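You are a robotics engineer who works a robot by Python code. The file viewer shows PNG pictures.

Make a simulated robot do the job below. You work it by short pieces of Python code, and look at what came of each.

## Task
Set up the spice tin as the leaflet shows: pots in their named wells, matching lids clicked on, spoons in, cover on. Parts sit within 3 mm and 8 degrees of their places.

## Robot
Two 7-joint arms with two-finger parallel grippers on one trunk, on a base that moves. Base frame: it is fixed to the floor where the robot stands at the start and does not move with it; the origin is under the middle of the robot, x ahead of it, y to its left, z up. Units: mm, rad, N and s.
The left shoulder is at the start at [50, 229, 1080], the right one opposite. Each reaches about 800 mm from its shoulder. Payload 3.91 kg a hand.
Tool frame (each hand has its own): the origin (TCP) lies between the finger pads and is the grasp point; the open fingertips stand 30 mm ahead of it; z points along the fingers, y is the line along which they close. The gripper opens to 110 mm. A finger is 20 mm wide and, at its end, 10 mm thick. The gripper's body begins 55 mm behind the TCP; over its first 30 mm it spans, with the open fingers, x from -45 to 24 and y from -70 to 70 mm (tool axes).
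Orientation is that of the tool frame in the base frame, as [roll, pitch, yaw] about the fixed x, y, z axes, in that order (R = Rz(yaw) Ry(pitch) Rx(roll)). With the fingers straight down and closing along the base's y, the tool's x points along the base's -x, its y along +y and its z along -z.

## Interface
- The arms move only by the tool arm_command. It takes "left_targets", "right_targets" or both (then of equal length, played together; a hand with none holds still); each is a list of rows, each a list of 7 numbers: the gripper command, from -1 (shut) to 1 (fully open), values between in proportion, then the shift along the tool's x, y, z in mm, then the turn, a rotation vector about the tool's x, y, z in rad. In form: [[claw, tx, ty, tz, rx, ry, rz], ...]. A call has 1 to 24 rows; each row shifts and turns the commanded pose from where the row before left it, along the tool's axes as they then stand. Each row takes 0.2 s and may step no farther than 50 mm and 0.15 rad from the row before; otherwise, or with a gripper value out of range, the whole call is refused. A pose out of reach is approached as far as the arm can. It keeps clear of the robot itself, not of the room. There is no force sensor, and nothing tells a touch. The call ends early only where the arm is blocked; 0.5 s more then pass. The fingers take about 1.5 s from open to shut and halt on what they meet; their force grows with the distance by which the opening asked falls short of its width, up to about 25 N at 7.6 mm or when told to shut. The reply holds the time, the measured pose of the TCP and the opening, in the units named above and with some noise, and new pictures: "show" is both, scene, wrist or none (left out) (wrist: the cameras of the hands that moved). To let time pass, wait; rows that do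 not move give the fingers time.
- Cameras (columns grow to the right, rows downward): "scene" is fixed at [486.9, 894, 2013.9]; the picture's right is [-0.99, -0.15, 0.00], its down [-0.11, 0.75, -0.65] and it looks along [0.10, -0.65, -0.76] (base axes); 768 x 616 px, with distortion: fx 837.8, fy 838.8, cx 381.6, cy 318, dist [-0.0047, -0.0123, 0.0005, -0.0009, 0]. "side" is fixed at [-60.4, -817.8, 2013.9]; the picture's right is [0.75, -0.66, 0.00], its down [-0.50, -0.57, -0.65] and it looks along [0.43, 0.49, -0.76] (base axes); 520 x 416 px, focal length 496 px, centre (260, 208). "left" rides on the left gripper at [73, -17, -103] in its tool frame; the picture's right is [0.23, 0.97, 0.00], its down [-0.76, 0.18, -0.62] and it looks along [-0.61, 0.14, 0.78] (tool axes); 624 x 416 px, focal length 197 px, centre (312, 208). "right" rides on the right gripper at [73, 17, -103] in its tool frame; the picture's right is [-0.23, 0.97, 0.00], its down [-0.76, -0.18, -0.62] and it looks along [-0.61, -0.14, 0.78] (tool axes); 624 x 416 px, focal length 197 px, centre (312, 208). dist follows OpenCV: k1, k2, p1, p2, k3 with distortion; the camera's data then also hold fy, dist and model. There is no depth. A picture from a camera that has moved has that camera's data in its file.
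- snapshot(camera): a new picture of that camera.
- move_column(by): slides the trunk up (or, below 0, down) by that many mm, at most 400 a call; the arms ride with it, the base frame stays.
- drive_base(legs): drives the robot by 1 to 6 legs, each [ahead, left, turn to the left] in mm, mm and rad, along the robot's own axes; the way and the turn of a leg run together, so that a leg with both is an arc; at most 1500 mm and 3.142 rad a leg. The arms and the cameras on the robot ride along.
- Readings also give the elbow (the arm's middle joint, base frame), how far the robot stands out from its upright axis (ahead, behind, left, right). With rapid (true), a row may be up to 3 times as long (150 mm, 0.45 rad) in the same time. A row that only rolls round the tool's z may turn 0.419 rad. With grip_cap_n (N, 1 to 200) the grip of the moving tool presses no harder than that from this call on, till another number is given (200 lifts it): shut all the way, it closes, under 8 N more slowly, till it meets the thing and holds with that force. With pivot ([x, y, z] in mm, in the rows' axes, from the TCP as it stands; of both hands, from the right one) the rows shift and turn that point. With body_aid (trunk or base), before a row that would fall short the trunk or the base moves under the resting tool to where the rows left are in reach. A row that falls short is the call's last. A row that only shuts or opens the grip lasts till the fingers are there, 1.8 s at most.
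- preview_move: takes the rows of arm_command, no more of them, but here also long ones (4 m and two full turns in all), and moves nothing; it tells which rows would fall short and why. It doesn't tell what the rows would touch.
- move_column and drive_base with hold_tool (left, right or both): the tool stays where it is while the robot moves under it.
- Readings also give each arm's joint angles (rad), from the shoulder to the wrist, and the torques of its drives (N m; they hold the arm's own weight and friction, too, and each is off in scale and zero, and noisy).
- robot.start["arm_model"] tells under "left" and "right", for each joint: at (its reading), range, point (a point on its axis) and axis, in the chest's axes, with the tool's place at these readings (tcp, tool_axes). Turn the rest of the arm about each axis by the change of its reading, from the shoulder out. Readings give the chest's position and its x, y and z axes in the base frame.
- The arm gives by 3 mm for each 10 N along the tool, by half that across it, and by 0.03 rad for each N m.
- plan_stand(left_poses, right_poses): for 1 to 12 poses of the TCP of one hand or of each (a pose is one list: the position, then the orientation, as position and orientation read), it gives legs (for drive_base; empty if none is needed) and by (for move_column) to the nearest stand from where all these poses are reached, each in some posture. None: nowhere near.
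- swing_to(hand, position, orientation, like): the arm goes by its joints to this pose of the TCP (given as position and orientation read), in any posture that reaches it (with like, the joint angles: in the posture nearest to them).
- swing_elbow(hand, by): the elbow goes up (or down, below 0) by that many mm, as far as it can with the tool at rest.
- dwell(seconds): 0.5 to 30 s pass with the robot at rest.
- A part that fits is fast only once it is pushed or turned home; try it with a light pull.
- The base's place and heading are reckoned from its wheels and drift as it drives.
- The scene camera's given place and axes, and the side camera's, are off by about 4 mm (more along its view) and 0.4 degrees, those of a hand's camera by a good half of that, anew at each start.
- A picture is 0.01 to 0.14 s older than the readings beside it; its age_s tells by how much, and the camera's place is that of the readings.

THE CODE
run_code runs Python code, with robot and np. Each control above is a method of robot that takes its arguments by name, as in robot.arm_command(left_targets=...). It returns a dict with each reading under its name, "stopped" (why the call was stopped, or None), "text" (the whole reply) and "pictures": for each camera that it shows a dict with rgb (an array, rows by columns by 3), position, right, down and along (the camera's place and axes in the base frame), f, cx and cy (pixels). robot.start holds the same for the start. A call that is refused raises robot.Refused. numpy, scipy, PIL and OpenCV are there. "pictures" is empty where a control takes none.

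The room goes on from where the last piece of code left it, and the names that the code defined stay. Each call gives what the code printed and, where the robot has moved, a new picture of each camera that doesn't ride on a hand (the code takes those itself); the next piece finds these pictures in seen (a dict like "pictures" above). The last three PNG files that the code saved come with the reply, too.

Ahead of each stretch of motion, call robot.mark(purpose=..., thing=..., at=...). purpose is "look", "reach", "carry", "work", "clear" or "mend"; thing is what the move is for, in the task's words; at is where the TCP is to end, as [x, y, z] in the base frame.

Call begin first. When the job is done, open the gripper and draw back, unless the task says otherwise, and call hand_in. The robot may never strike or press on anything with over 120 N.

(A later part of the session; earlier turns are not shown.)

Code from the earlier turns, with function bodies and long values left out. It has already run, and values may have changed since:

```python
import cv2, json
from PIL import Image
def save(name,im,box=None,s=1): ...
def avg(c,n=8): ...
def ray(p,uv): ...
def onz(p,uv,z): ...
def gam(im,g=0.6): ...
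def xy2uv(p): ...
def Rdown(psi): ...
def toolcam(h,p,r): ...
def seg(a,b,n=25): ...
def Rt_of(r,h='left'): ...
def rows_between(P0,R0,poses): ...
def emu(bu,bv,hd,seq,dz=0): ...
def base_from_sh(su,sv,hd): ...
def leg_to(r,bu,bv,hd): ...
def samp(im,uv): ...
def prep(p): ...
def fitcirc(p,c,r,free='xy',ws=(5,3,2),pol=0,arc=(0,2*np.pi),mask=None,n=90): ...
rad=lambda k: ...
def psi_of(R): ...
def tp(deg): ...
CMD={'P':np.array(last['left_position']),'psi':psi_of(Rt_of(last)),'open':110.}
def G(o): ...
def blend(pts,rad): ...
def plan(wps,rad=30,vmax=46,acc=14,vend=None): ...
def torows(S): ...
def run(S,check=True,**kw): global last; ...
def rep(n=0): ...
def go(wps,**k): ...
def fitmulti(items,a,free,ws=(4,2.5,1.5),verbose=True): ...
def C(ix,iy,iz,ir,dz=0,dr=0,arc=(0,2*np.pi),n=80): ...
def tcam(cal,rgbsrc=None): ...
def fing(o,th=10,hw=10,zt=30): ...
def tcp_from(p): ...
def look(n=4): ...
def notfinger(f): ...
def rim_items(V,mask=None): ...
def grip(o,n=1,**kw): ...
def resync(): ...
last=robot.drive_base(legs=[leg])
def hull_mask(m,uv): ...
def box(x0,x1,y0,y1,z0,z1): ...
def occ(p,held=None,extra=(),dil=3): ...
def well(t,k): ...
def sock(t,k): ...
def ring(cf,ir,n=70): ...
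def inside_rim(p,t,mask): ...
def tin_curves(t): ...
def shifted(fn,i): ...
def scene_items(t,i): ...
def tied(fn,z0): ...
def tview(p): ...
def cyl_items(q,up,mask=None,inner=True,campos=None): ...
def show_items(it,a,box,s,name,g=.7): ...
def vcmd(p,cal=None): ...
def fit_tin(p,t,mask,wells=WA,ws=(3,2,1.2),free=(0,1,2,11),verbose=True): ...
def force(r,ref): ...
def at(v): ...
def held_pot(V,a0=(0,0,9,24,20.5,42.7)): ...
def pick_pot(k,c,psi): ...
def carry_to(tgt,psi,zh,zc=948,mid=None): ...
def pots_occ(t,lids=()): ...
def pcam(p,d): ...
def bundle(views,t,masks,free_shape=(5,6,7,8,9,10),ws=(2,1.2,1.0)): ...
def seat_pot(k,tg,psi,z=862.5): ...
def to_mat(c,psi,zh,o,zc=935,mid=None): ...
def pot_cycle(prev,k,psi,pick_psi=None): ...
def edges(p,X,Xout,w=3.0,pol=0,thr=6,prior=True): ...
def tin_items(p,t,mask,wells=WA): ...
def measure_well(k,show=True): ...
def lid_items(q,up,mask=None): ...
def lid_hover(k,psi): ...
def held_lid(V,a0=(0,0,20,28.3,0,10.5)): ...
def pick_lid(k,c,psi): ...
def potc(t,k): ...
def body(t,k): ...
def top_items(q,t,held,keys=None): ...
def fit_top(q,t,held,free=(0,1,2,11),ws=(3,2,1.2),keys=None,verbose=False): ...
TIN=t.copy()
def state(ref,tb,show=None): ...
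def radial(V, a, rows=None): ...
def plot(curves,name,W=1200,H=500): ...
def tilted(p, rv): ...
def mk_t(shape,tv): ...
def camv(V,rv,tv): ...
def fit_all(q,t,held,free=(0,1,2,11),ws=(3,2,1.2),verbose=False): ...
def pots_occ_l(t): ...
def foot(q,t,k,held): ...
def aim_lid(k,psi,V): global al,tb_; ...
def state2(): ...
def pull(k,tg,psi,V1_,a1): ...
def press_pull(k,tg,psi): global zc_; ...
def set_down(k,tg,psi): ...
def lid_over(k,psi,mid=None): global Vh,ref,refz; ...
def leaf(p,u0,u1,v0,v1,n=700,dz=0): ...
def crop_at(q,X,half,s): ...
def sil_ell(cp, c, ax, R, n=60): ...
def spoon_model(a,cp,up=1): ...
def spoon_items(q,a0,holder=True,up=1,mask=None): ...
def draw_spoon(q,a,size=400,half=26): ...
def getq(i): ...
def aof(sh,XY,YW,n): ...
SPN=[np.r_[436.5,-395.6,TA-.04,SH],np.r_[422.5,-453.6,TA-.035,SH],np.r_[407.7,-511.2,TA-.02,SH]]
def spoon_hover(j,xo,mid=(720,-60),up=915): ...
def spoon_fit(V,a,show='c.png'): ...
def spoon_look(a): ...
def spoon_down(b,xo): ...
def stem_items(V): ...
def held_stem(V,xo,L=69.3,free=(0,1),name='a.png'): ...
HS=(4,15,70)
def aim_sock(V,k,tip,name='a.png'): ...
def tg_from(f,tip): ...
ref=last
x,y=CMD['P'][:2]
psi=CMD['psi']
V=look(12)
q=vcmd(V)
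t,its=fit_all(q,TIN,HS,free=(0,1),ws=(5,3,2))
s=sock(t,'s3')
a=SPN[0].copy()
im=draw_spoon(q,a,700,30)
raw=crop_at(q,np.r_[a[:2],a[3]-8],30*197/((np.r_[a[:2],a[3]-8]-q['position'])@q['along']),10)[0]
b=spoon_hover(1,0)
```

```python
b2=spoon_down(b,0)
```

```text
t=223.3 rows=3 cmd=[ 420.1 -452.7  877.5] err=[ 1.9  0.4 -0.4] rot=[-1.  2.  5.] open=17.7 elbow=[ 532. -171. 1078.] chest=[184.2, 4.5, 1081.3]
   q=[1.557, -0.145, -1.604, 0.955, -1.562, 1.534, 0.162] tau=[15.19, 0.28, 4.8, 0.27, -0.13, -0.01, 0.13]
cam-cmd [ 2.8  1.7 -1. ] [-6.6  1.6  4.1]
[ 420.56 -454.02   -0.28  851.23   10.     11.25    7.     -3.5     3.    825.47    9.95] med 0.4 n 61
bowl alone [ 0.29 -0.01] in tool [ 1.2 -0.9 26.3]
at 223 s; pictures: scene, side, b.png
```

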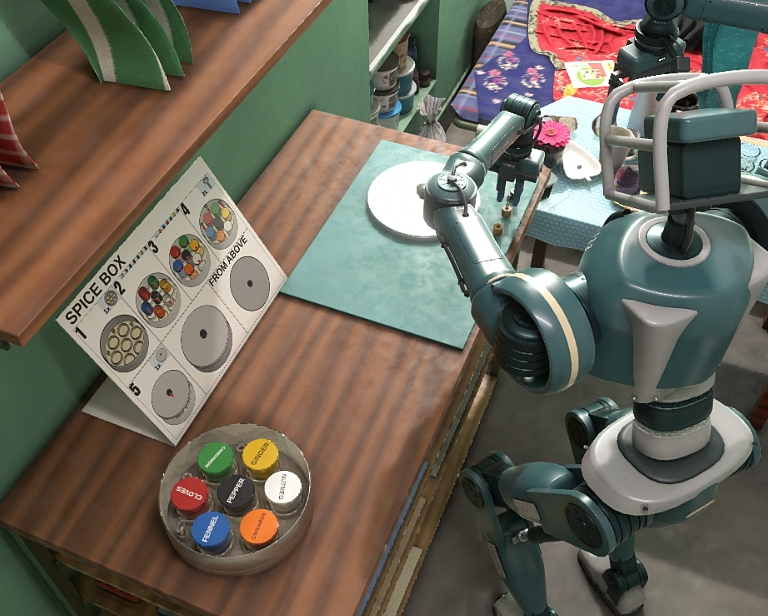

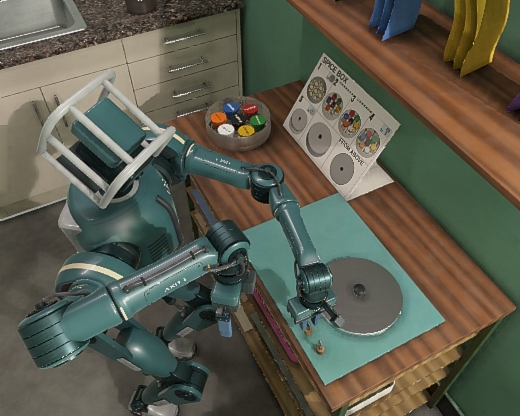

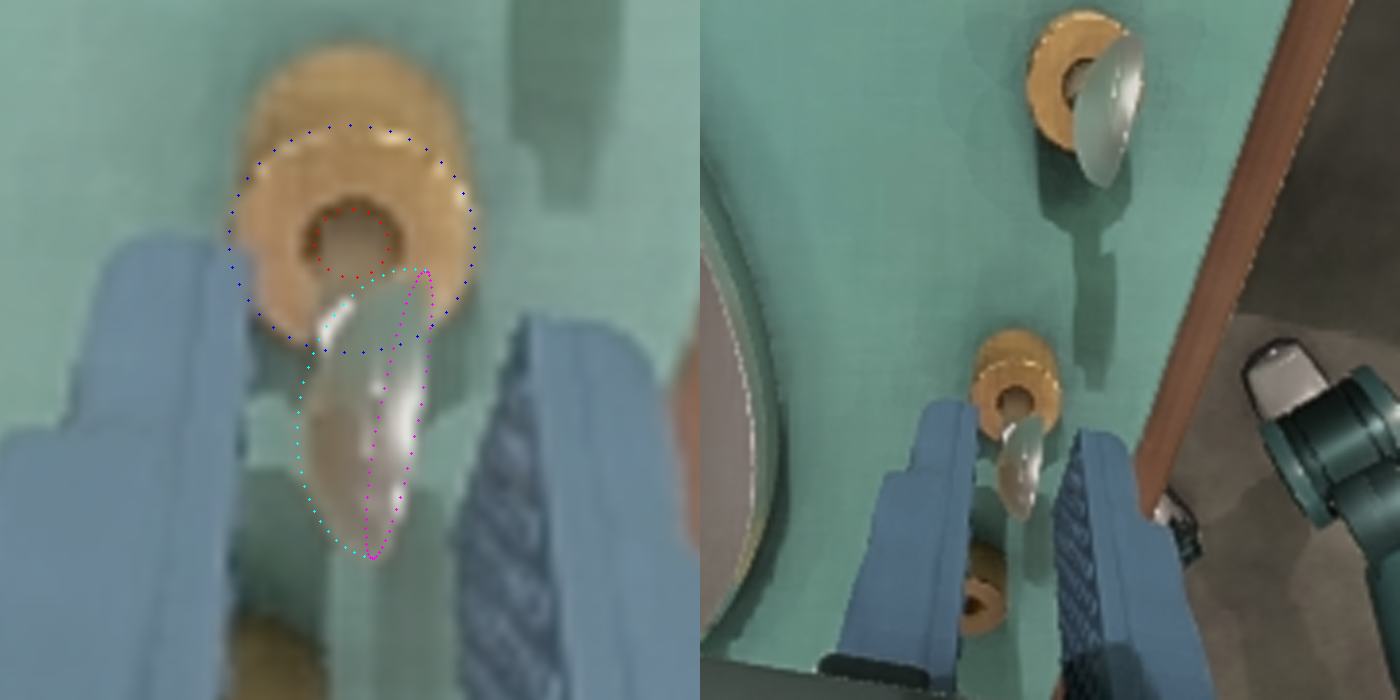

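```python
psi=CMD['psi']; c=np.r_[b2[:2],0]-Rdown(psi)@np.array([0.4,0.0,0])
run([[c[0],c[1],877.5,psi,13]],check=False)
grip(0)
w=sock(TIN,'s2'); print(w)
robot.mark(purpose='carry',thing='spoon 2',at=at([w[0],w[1],873.5]))
go([[c[0],c[1],925,psi,0]],acc=10)
V=look(8); tip=held_stem(V,0); print(tip); save('b.png',V['rgb'],(230,60,410,240),4)
```

```text
t=223.7 rows=1 cmd=[ 420.7 -453.6  877.5] err=[ 2.6 -0.5 -1.4] rot=[-1.  2.  5.] open=12.8 elbow=[ 531. -171. 1078.] chest=[184.2, 4.5, 1081.3]
   q=[1.557, -0.15, -1.604, 0.946, -1.562, 1.534, 0.155] tau=[15.01, -0.57, 4.86, 0.54, -0.09, 0.02, 0.17]
t=224.3 rows=1 cmd=[ 420.7 -453.6  877.5] err=[ 2.6 -0.5 -1.4] rot=[-1.  2.  5.] open=5.4 elbow=[ 531. -171. 1078.] chest=[184.2, 4.5, 1081.3]
   q=[1.557, -0.15, -1.604, 0.946, -1.562, 1.534, 0.155] tau=[15.18, -0.29, 4.79, 0.66, -0.13, 0.02, 0.19]
[900.42594122 258.83349336 819.82259326]
t=225.4 rows=4 cmd=[ 420.7 -453.6  925. ] err=[ 3.   0.4 -0.2] rot=[-1.  2.  5.] open=5.4 elbow=[ 526. -173. 1102.] chest=[184.2, 4.5, 1081.3]
   q=[1.635, -0.15, -1.559, 0.941, -1.52, 1.607, 0.154] tau=[14.97, 0.01, 4.8, 0.2, -0.05, 0.08, 0.15]
cam-cmd [ 2.7  1.6 -0.8] [-4.2  2.7  6.7]
[ 0.67  0.16 51.3   2.9   0.   18.  ] med 0.17 n 61
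[ 0.66659396  0.15607977 69.3       ]
at 225 s; pictures: scene, side, a.png, b.png
```

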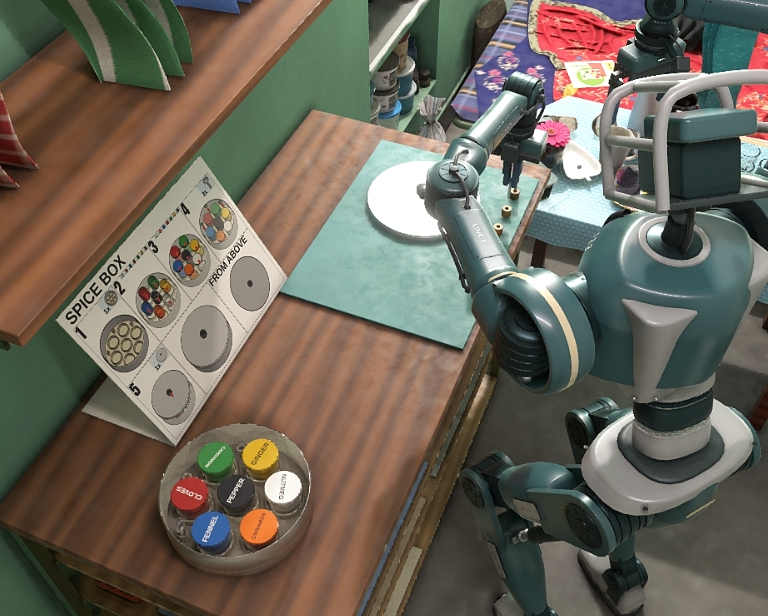

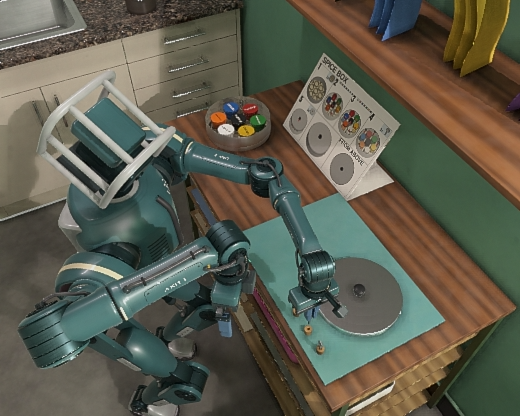

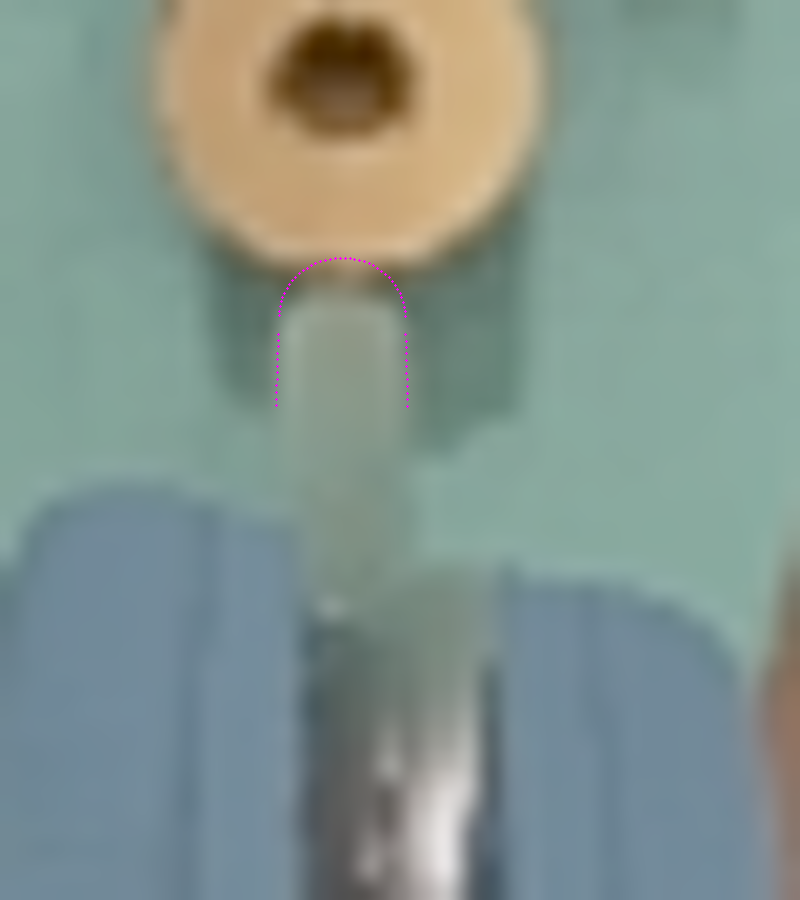

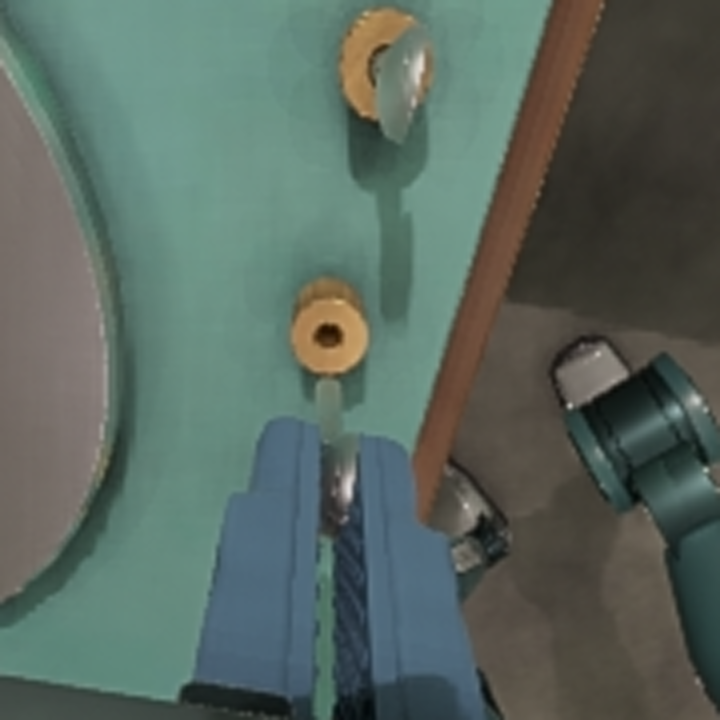

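```python
x,y=CMD['P'][:2]; psiT=TIN[2]+np.pi/2
# cmd-frame position of the lattice on this arrival direction, as found with spoon 1
wt=w-Rdown(psiT)@np.array([tip[0],tip[1],0])+np.array([-0.6,-1.5,0])
go([[x+8,y+10,945,CMD['psi'],0],[720,-60,950,psiT,0],[wt[0],wt[1],948,psiT,0],[wt[0],wt[1],915,psiT,0]],rad=[12,100,10])
V=look(10); t,s,f=aim_sock(V,'s2',tip); save('b.png',V['rgb'],(230,60,410,240),4)
```

```text
t=230.4 rows=23 cmd=[900.2 257.9 915. ] err=[0.5 1.1 1.1] rot=[ 4. -5.  5.] open=5.4 elbow=[ 610.  332. 1079.] chest=[184.5, 3.8, 1080.1]
   q=[1.583, 1.777, -1.485, 1.185, -1.614, 1.658, -1.562] tau=[1.79, -0.64, 5.21, 0.7, 0.03, -0.07, 0.21]
cam-cmd [2.  2.7 1. ] [ 0.8 -1.   4.5]
[807.77 287.6   -0.31 814.42  71.88  27.61 862.42 115.3   97.2  819.82   5.61   0.71] med 0.42 n 410
[900.5  257.24 821.53   7.9 ] med 0.22 n 31
tin [807.77 287.6   -0.31 815.13] lattice socket in tool [-0.3 -0.1 94.5] direct [ 0.6 -0.5 93.5] tip [ 0.7  0.2 69.3]
at 230 s; pictures: scene, side, a.png, b.png
```

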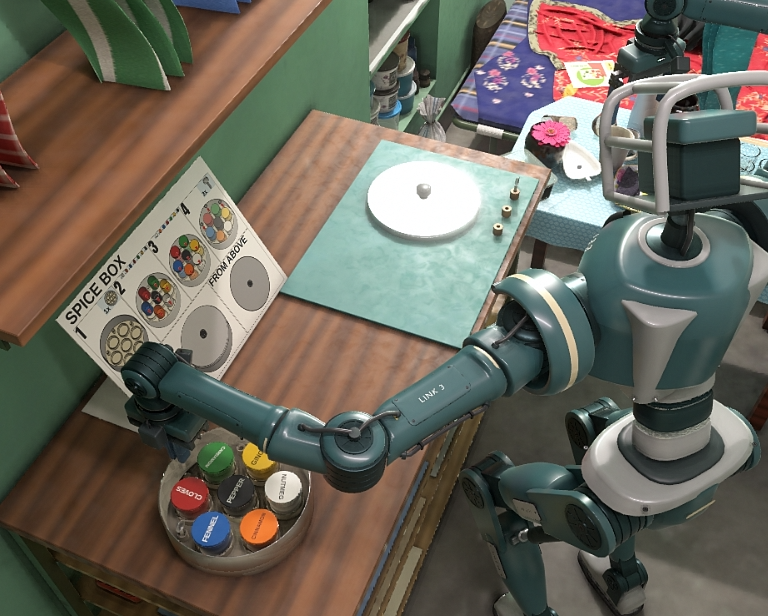

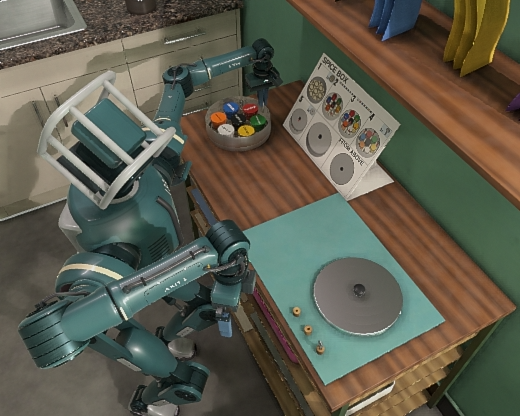

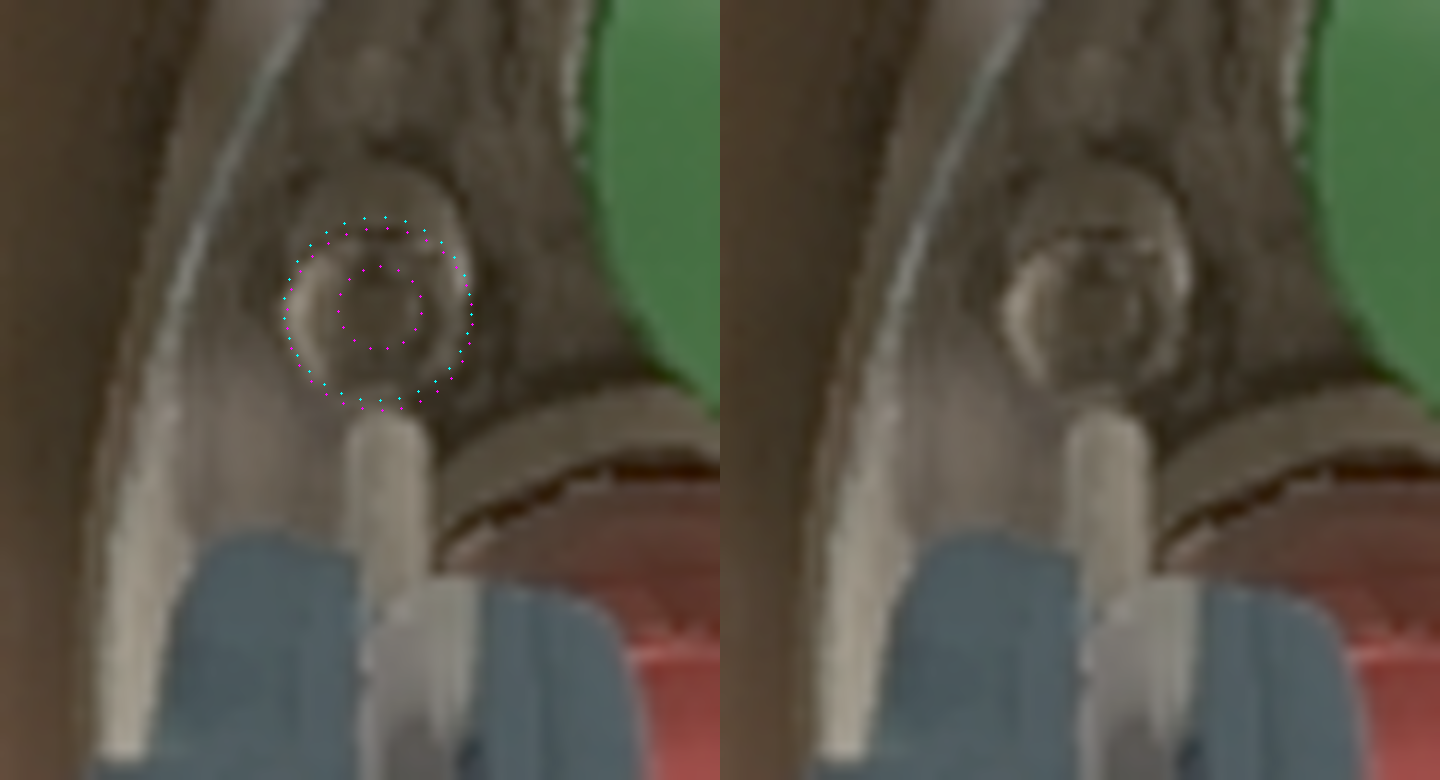

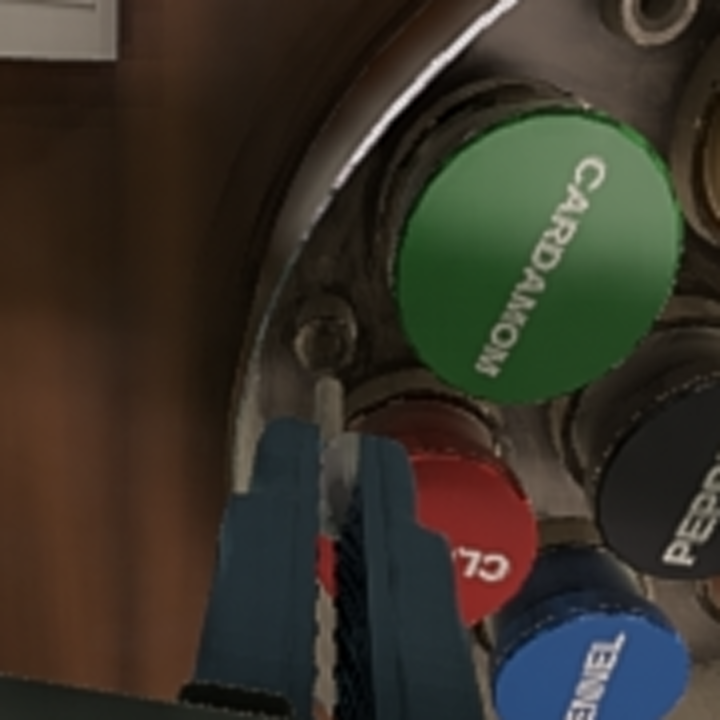

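```python
tv=tview(V)
def onx(q,uv,x):
    d=ray(q,uv); d=np.ravel(d); return q['position']+d*(x-q['position'][0])/d[0]
for nm,uv in [('L step outer',(230+230/4,60+494/4)),('L step inner',(230+253/4,60+490/4)),('L tip outer',(230+262/4,60+430/4)),('L tip inner',(230+318/4,60+428/4)),('L base outer',(230+197/4,60+680/4)),('R step outer',(230+452/4,60+540/4)),('R step in',(230+417/4,60+527/4))]:
    print(nm,[onx(tv,np.array(uv),x).round(1) for x in (7,10)])
```

```text
L step outer [array([  7. , -16.8,   4.1]), array([ 10. , -16.8,  -0.6])]
L step inner [array([  7. , -13.3,   6.6]), array([ 10. , -13.4,   1.8])]
L tip outer [array([  7. , -13.2,  27.4]), array([ 10. , -13.4,  21.6])]
L tip inner [array([ 7. , -2.9, 32.8]), array([10. , -3.5, 26.7])]
L base outer [array([  7. , -16.6, -36.9]), array([ 10. , -16.6, -39.8])]
R step outer [array([ 7. , 19.8,  3.4]), array([10. , 18.2, -1.3])]
R step in [array([ 7. , 14. ,  5.3]), array([10. , 12.6,  0.4])]
at 230 s; pictures: none, as the robot has not moved
```

```python
tip=held_stem(V,0,name='c.png'); print(tip)
g_=tg_from((f+s)/2,tip); print(g_)
go([[g_[0],g_[1],894,psiT,0]],acc=10)
ref=last
V=look(10); t,s,f=aim_sock(V,'s2',tip)
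```

```text
[-0.53  0.47 51.3   2.9   0.   18.  ] med 0.12 n 64
[-0.53447035  0.47039925 69.3       ]
[900.7364265  257.03091986 821.03351708]
t=231.5 rows=3 cmd=[900.7 257.  894. ] err=[1.7 0.7 0.3] rot=[ 4. -3.  5.] open=5.4 elbow=[ 607.  334. 1081.] chest=[184.5, 3.8, 1080.0]
   q=[1.555, 1.778, -1.541, 1.19, -1.578, 1.583, -1.557] tau=[1.85, -0.14, 5.48, 0.47, 0.01, -0.06, 0.17]
cam-cmd [1.4 1.8 0.8] [ 0.8 -3.4  5.6]
[808.35 288.03  -0.31 814.42  71.88  27.61 862.42 115.3   97.2  819.82   5.61   1.38] med 0.38 n 368
[901.14 256.92 822.2    7.9 ] med 0.18 n 23
tin [808.35 288.03  -0.31 815.8 ] lattice socket in tool [-1.5  0.2 72.8] direct [-0.  -0.4 71.8] tip [-0.5  0.5 69.3]
at 231 s; pictures: scene, side, c.png, a.png
```

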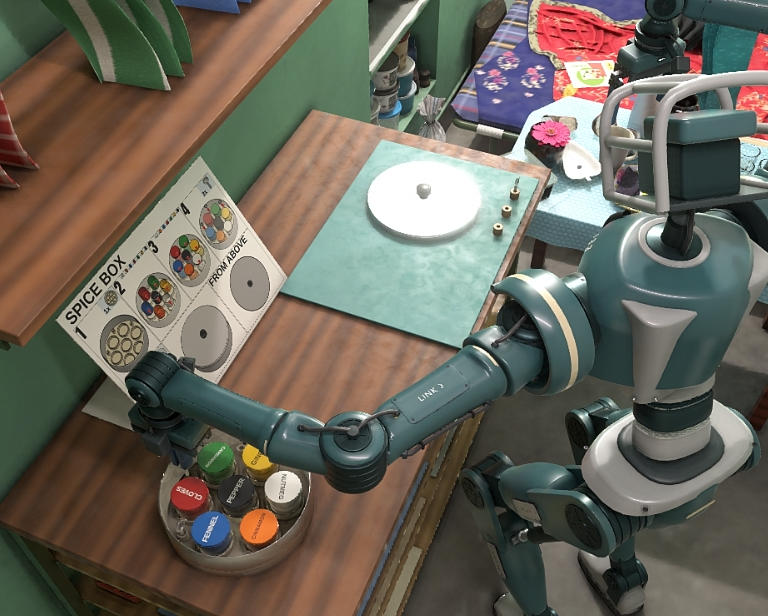

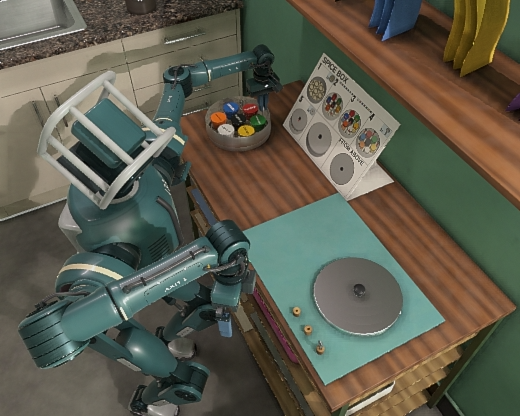

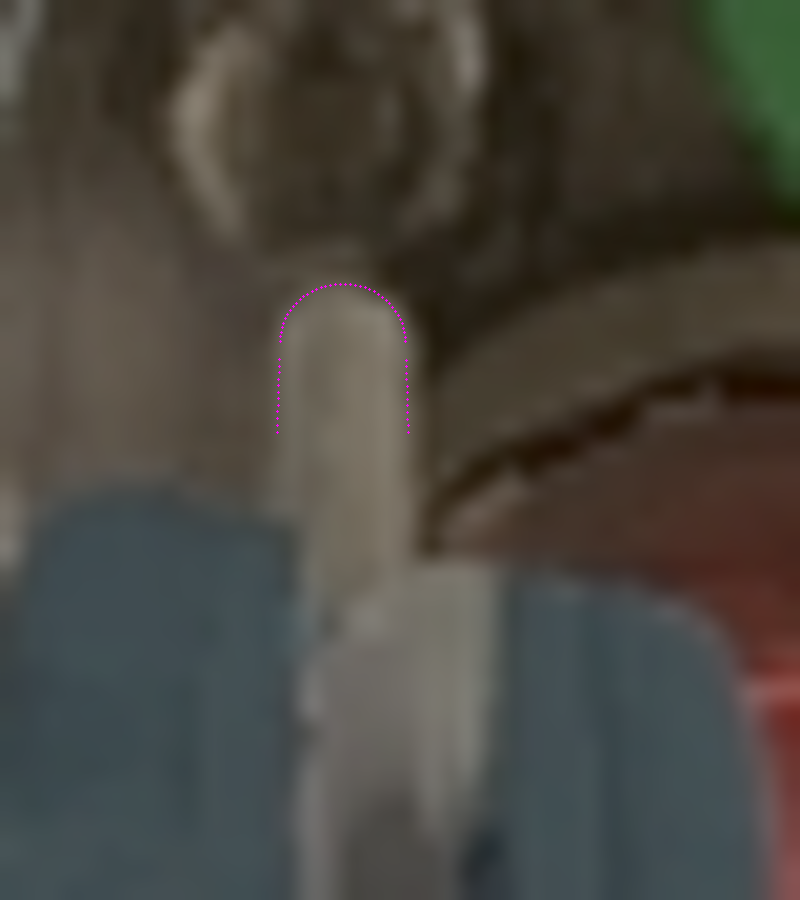

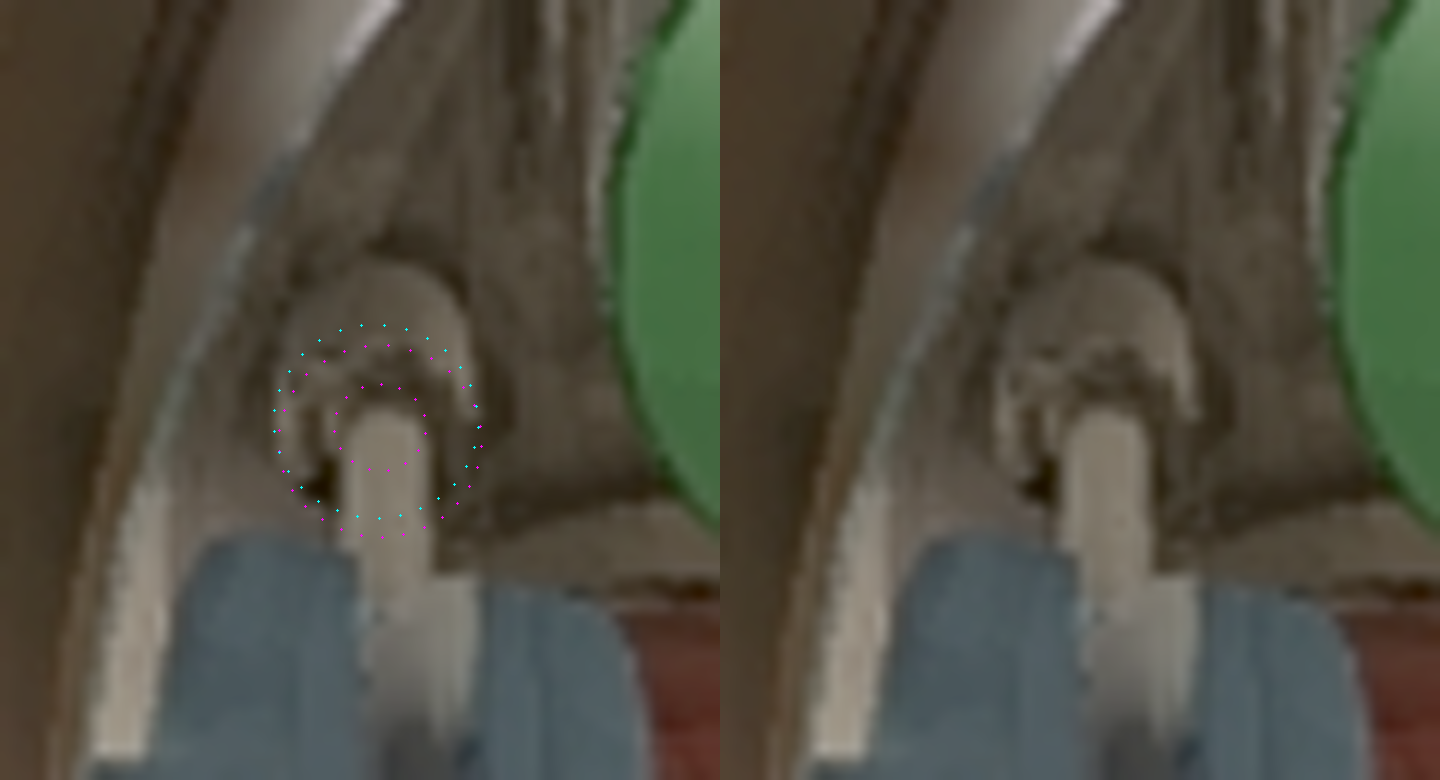

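```python
g_=tg_from((f+s)/2,tip); print(g_)
run([[g_[0],g_[1],z,psiT,0] for z in (891,887,882,877,874)])
print(force(last,ref))
V=look(8); save('a.png',V['rgb'],(230,80,400,240),5)
```

```text
[901.34126818 257.0902188  821.70227911]
t=232.7 rows=5 cmd=[901.3 257.1 874. ] err=[-0.2  1.7  1. ] rot=[ 7. -3.  4.] open=5.4 elbow=[ 611.  335. 1077.] chest=[183.4, 6.7, 1080.2]
   q=[1.618, 1.773, -1.655, 1.182, -1.574, 1.532, -1.559] tau=[2.33, -2.45, 5.78, 1.18, 0.59, -0.18, 0.15]
[-3.39  1.23  0.21  0.17 -0.21]
cam-cmd [ 2.1  3.8 -0.1] [ 5.6 -3.5  6.5]
at 233 s; pictures: scene, side, a.png
```

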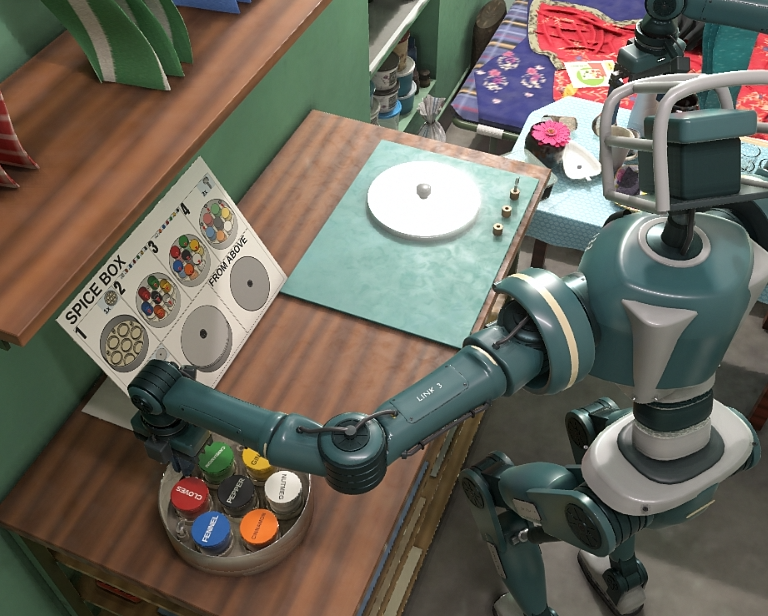

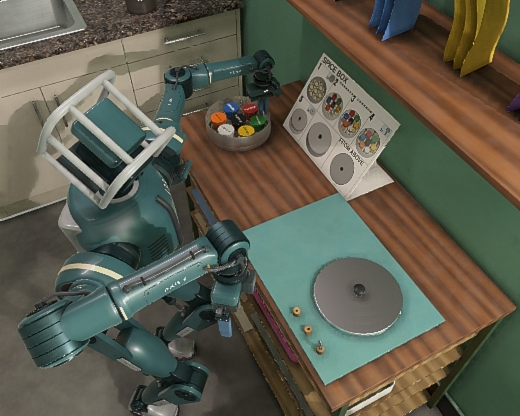

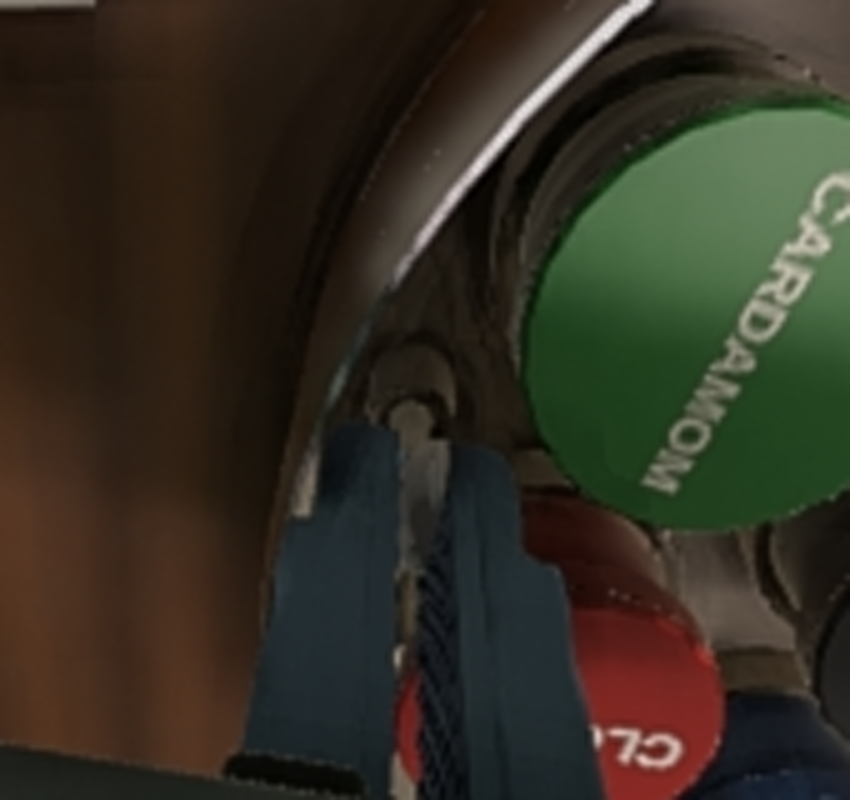

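```python
x,y=CMD['P'][:2]+np.array([-1.0,0.4])
robot.mark(purpose='clear',thing='spoon 2',at=at([x,y,905]))
run([[x,y,873.4,psiT,10],[x,y,873.4,psiT,10]],check=False)
print(force(last,ref))
go([[x,y,890,psiT,10],[x,y,905,psiT,12]],rad=3,acc=10)
def check_spoon(k,name='a.png'):
    V=look(12); q=vcmd(V); t,its=fit_all(q,TIN,HS,free=(0,1),ws=(5,3)); t,its=fit_all(q,t,HS,free=(0,1,2),ws=(2,1.5))
    s=sock(t,k); print(t[:3],s)
    a=SPN[0].copy(); a[:2]=s[:2]; a[2]=t[2]; a[3]=847.2; a[9]=820.8; a[10]=7.9
    im=draw_spoon(q,a,700,30)
    b=fitmulti(spoon_items(q,a,False,mask=occ(V,dil=1)),a,[0,1],ws=(3,2,1.3)); print(b[:4]-a[:4])
    raw=crop_at(q,np.r_[a[:2],a[3]-8],30*197/((np.r_[a[:2],a[3]-8]-q['position'])@q['along']),10)[0]
    Image.fromarray(np.hstack([im,cv2.resize(raw,(700,700))])).save(name); return V,t
V,t=check_spoon('s2'); save('b.png',V['rgb'],None,2)
```

```text
t=233.7 rows=2 cmd=[900.3 257.5 873.4] err=[1.6 0.2 1.4] rot=[-1. -6.  6.] open=9.3 elbow=[ 611.  332. 1076.] chest=[183.5, 6.5, 1080.2]
   q=[1.62, 1.778, -1.655, 1.187, -1.566, 1.527, -1.559] tau=[2.07, -1.07, 5.59, 0.6, -0.07, -0.01, 0.19]
[-1.18 -0.03 -0.61 -0.03 -0.29]
t=235.2 rows=4 cmd=[900.3 257.5 905. ] err=[2.7 1.2 2. ] rot=[-1. -6.  6.] open=17.1 elbow=[ 612.  330. 1078.] chest=[183.5, 6.5, 1080.2]
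   q=[1.627, 1.775, -1.552, 1.18, -1.609, 1.628, -1.564] tau=[1.91, -0.66, 5.81, 1.01, -0.17, 0.1, 0.13]
cam-cmd [2.3 2.6 0.5] [-2.8 -4.3  5.7]
[808.10202141 288.55073607  -0.30543309] [900.80329514 259.32208835 819.82259326]
[900.42 259.2   -0.31 847.2   10.    11.25   7.    -3.5    3.   820.8    7.9 ] med 0.44 n 42
[-0.38763921 -0.11958412  0.          0.        ]
at 235 s; pictures: scene, side, a.png, b.png
```

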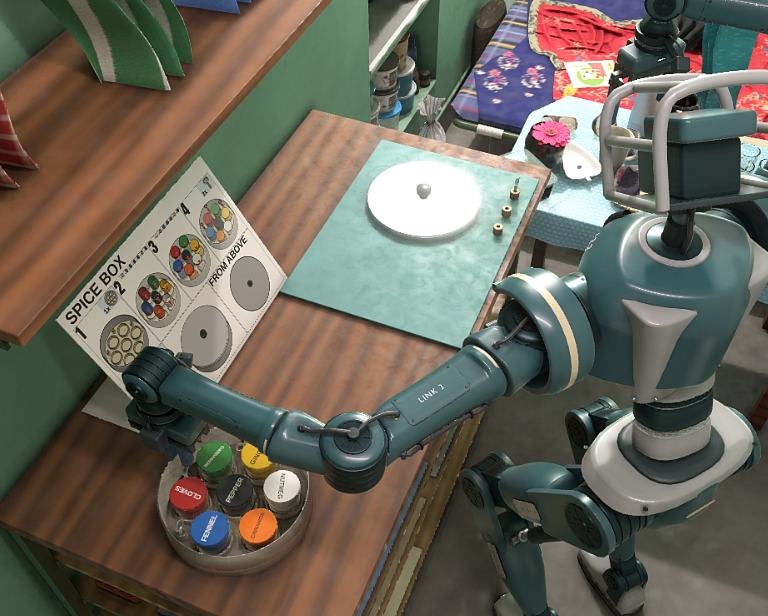

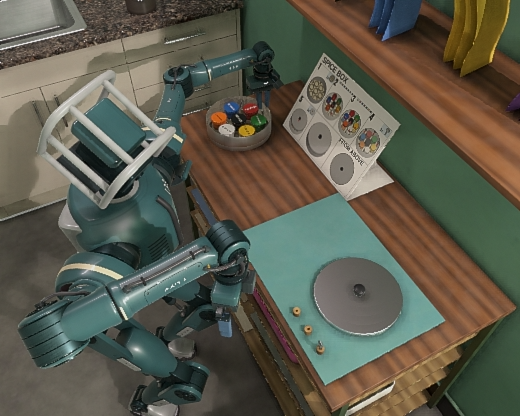

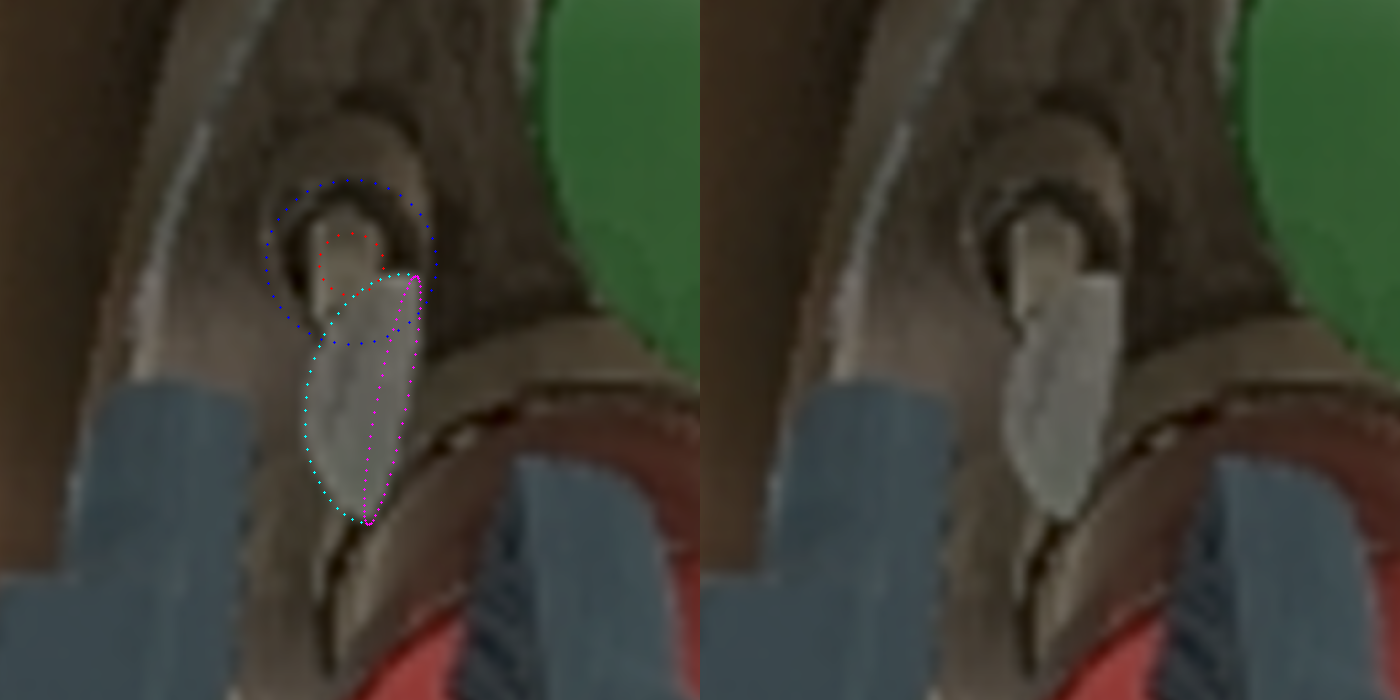

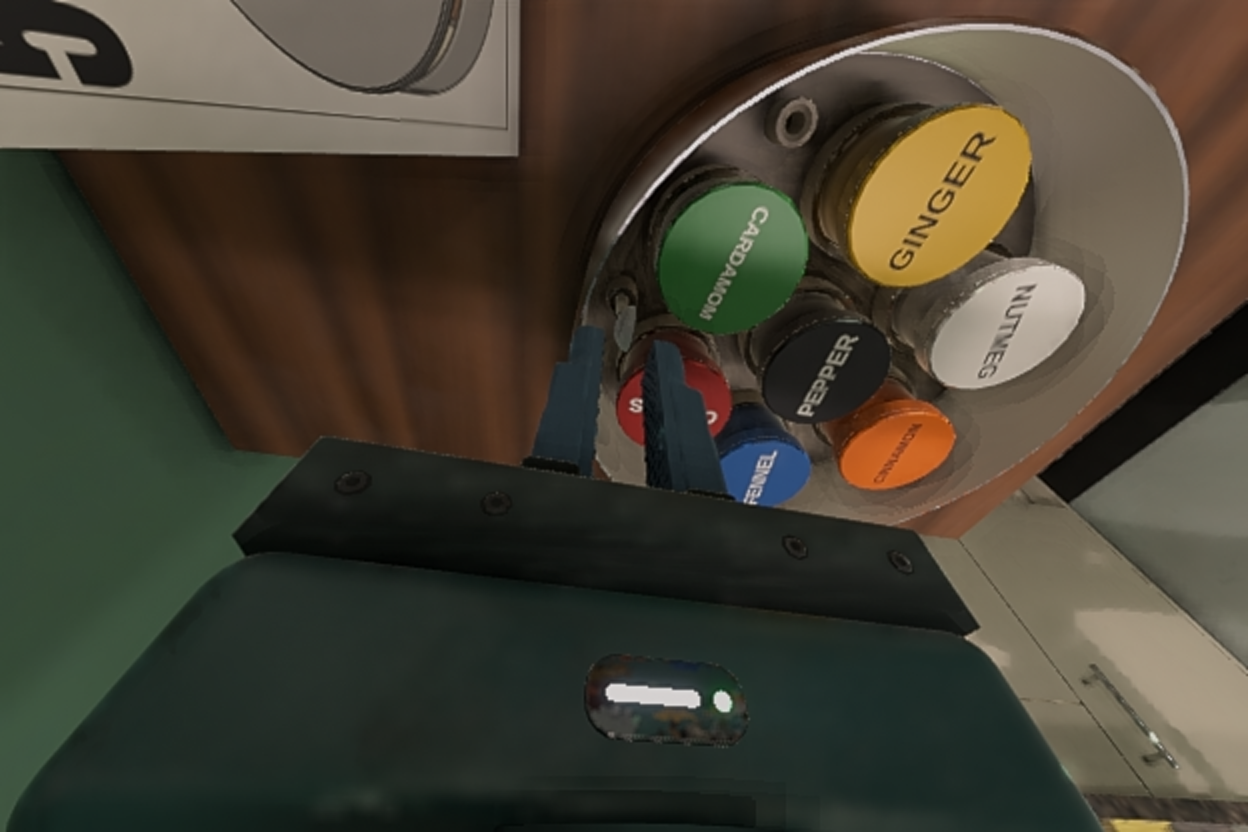

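```python
S_=avg('scene',4); Sd=avg('side',4)
save('a.png',S_['rgb'],(430,60,768,616),2.2)
save('b.png',Sd['rgb'],(0,150,400,416),3)
for nm,uv,z in [('blue leg foot',(538,272),0),('blue corner 450',(521,232),450),('blue corner 600',(521,232),600),('wheel R',(578,425),100)]:
    P_=np.ravel(onz(S_,np.array(uv,float),z)); print(nm,P_.round(0),np.round(xy2uv(P_[:2]),0))
print(leg_to(last,177,-38,-38), last['robot x, y, heading'], xy2uv(np.array(last['robot x, y, heading'][:2])))
print(sock(t,'s1'))
print(robot.preview_move(left_targets=torows([[407.7,-511.2-3.5,905,SPN[2][2]+np.pi/2,28],[407.7,-511.2-3.5,877.5,SPN[2][2]+np.pi/2,28]]))['text'])
```

```text
blue leg foot [  254. -1102.     0.] [  513. -1008.]
blue corner 450 [ 356. -800.  450.] [ 539. -691.]
blue corner 600 [ 368. -638.  600.] [ 512. -530.]
wheel R [ 144. -439.  100.] [ 245. -391.]
[54.975418604019666, -71.8227456874997, -0.004571211037051381] [185.1, 7.9, -0.903] [177.69055596  52.44507911]
[829.13990683 193.65475419 819.82259326]
Traceback (most recent call last):
  File "code81", line 8, in <module>
    print(robot.preview_move(left_targets=torows([[407.7,-511.2-3.5,905,SPN[2][2]+np.pi/2,28],[407.7,-511.2-3.5,877.5,SPN[2][2]+np.pi/2,28]]))['text'])
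                                          ~~~~~~^^^^^^^^^^^^^^^^^^^^^^^^^^^^^^^^^^^^^^^^^^^^^^^^^^^^^^^^^^^^^^^^^^^^^^^^^^^^^^^^^^^^^^^^^^^^^
  File "code15", line 30, in torows
    def torows(S): return rows_between(CMD['P'],Rdown(CMD['psi']),[(G(s[4]),s[:3],Rdown(s[3])) for s in S])
                          ~~~~~~~~~~~~^^^^^^^^^^^^^^^^^^^^^^^^^^^^^^^^^^^^^^^^^^^^^^^^^^^^^^^^^^^^^^^^^^^^^
  File "code11", line 8, in rows_between
    rows.append([float(g)]+[float(x) for x in R0.T@(P1-P0)]+[float(x) for x in Rot.from_matrix(R0.T@R1).as_rotvec()])
                                                    ~~^~~
TypeError: unsupported operand type(s) for -: 'list' and 'list'
at 235 s; pictures: a.png, b.png
```

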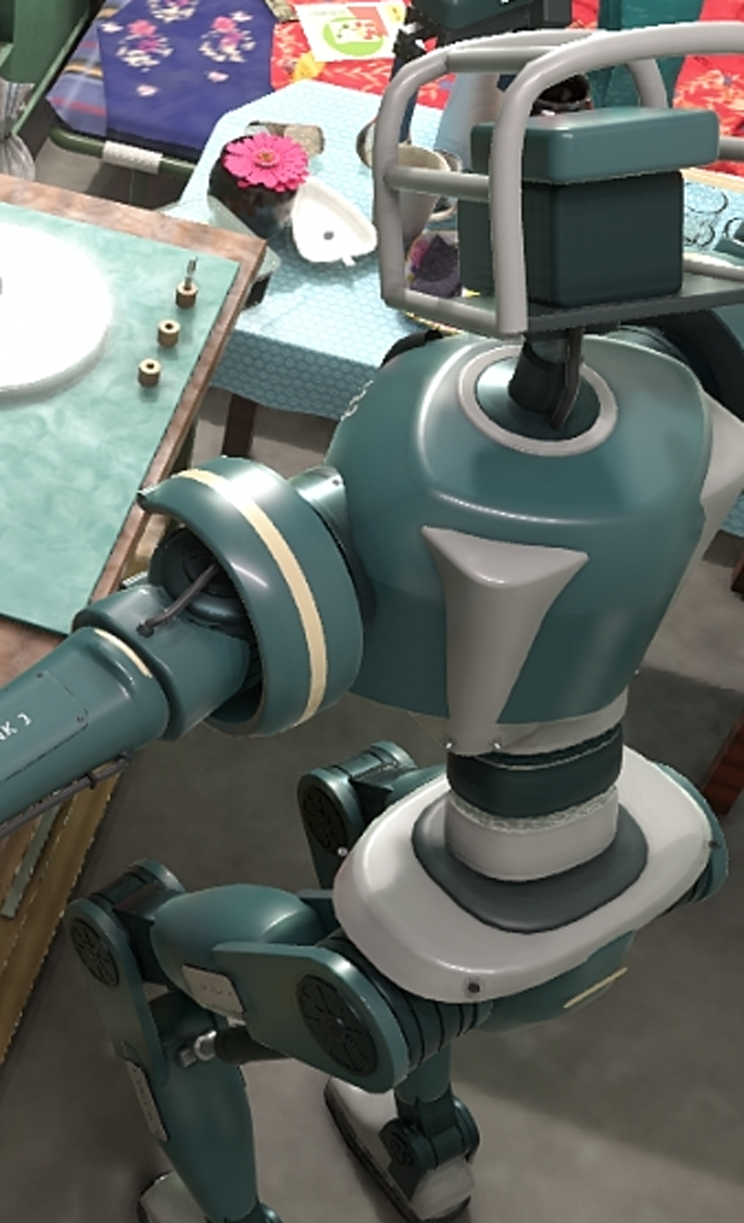

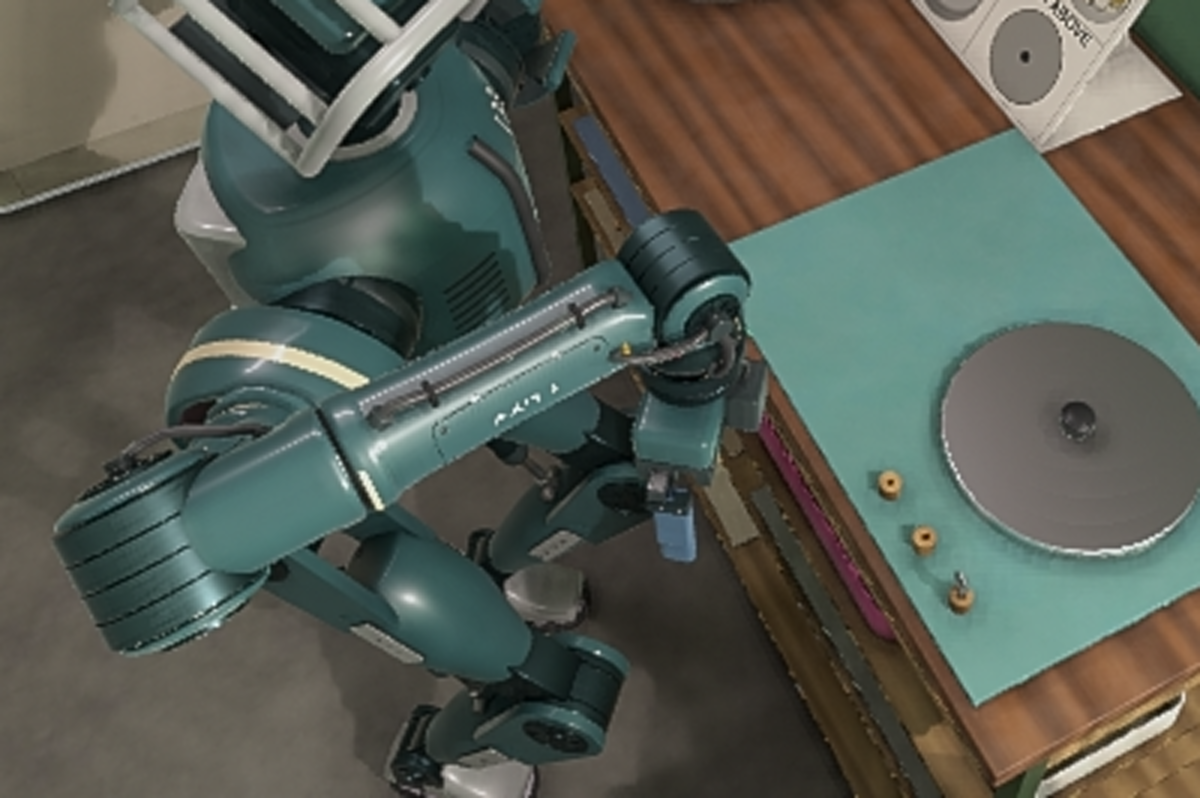

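```python
print(robot.preview_move(left_targets=torows(np.array([[720,-60,935,SPN[2][2]+np.pi/2,28],[407.7,-511.2+3.5,905,SPN[2][2]+np.pi/2,28],[407.7,-511.2+3.5,877.5,SPN[2][2]+np.pi/2,28]])))['text'])
print(Rdown(psiT).round(2))
# clearance of the fingers at socket s1 for several grip offsets
s1=sock(t,'s1'); R=Rdown(psiT)
for xo in (0,2,3.5,5):
    c=s1-R@np.array([xo,0,0])
    for op in (5.5,9.5):
        h=op/2+10.5
        cor=np.array([c+R@np.array([a,b,0]) for a in np.linspace(-10,10,9) for b in (-h,0,h)])
        wall=114.3-np.linalg.norm(cor[:,:2]-t[:2],axis=1).max()
        lids=[(k,round(float(np.linalg.norm(cor[:,:2]-well(t,k)[:2],axis=1).min()),1)) for k in WK] if 'WK' in globals() else None
        print(xo,op,round(wall,1),lids)
```

```text
left hand would fall short: row 2, 3 (row 2: joint 2 at its end (1 is at the shoulder); short by 15.0 mm and 0.0 rad; no clear posture reaches the last pose from here; it does with the base 100.0 mm ahead and 0.0 to the left; it does with the tool turned by [-0.244, 0.07, 0.0] rad about the base axes; with body_aid the robot looks for a place from which the rows are in reach)
[[-0.3  -0.95  0.  ]
 [-0.95  0.3   0.  ]
 [ 0.    0.   -1.  ]]
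0 5.5 1.6 None
0 9.5 0.5 None
2 5.5 3.3 None
2 9.5 2.1 None
3.5 5.5 4.5 None
3.5 9.5 3.4 None
5 5.5 5.8 None
5 9.5 4.6 None
at 235 s; pictures: scene, side
```

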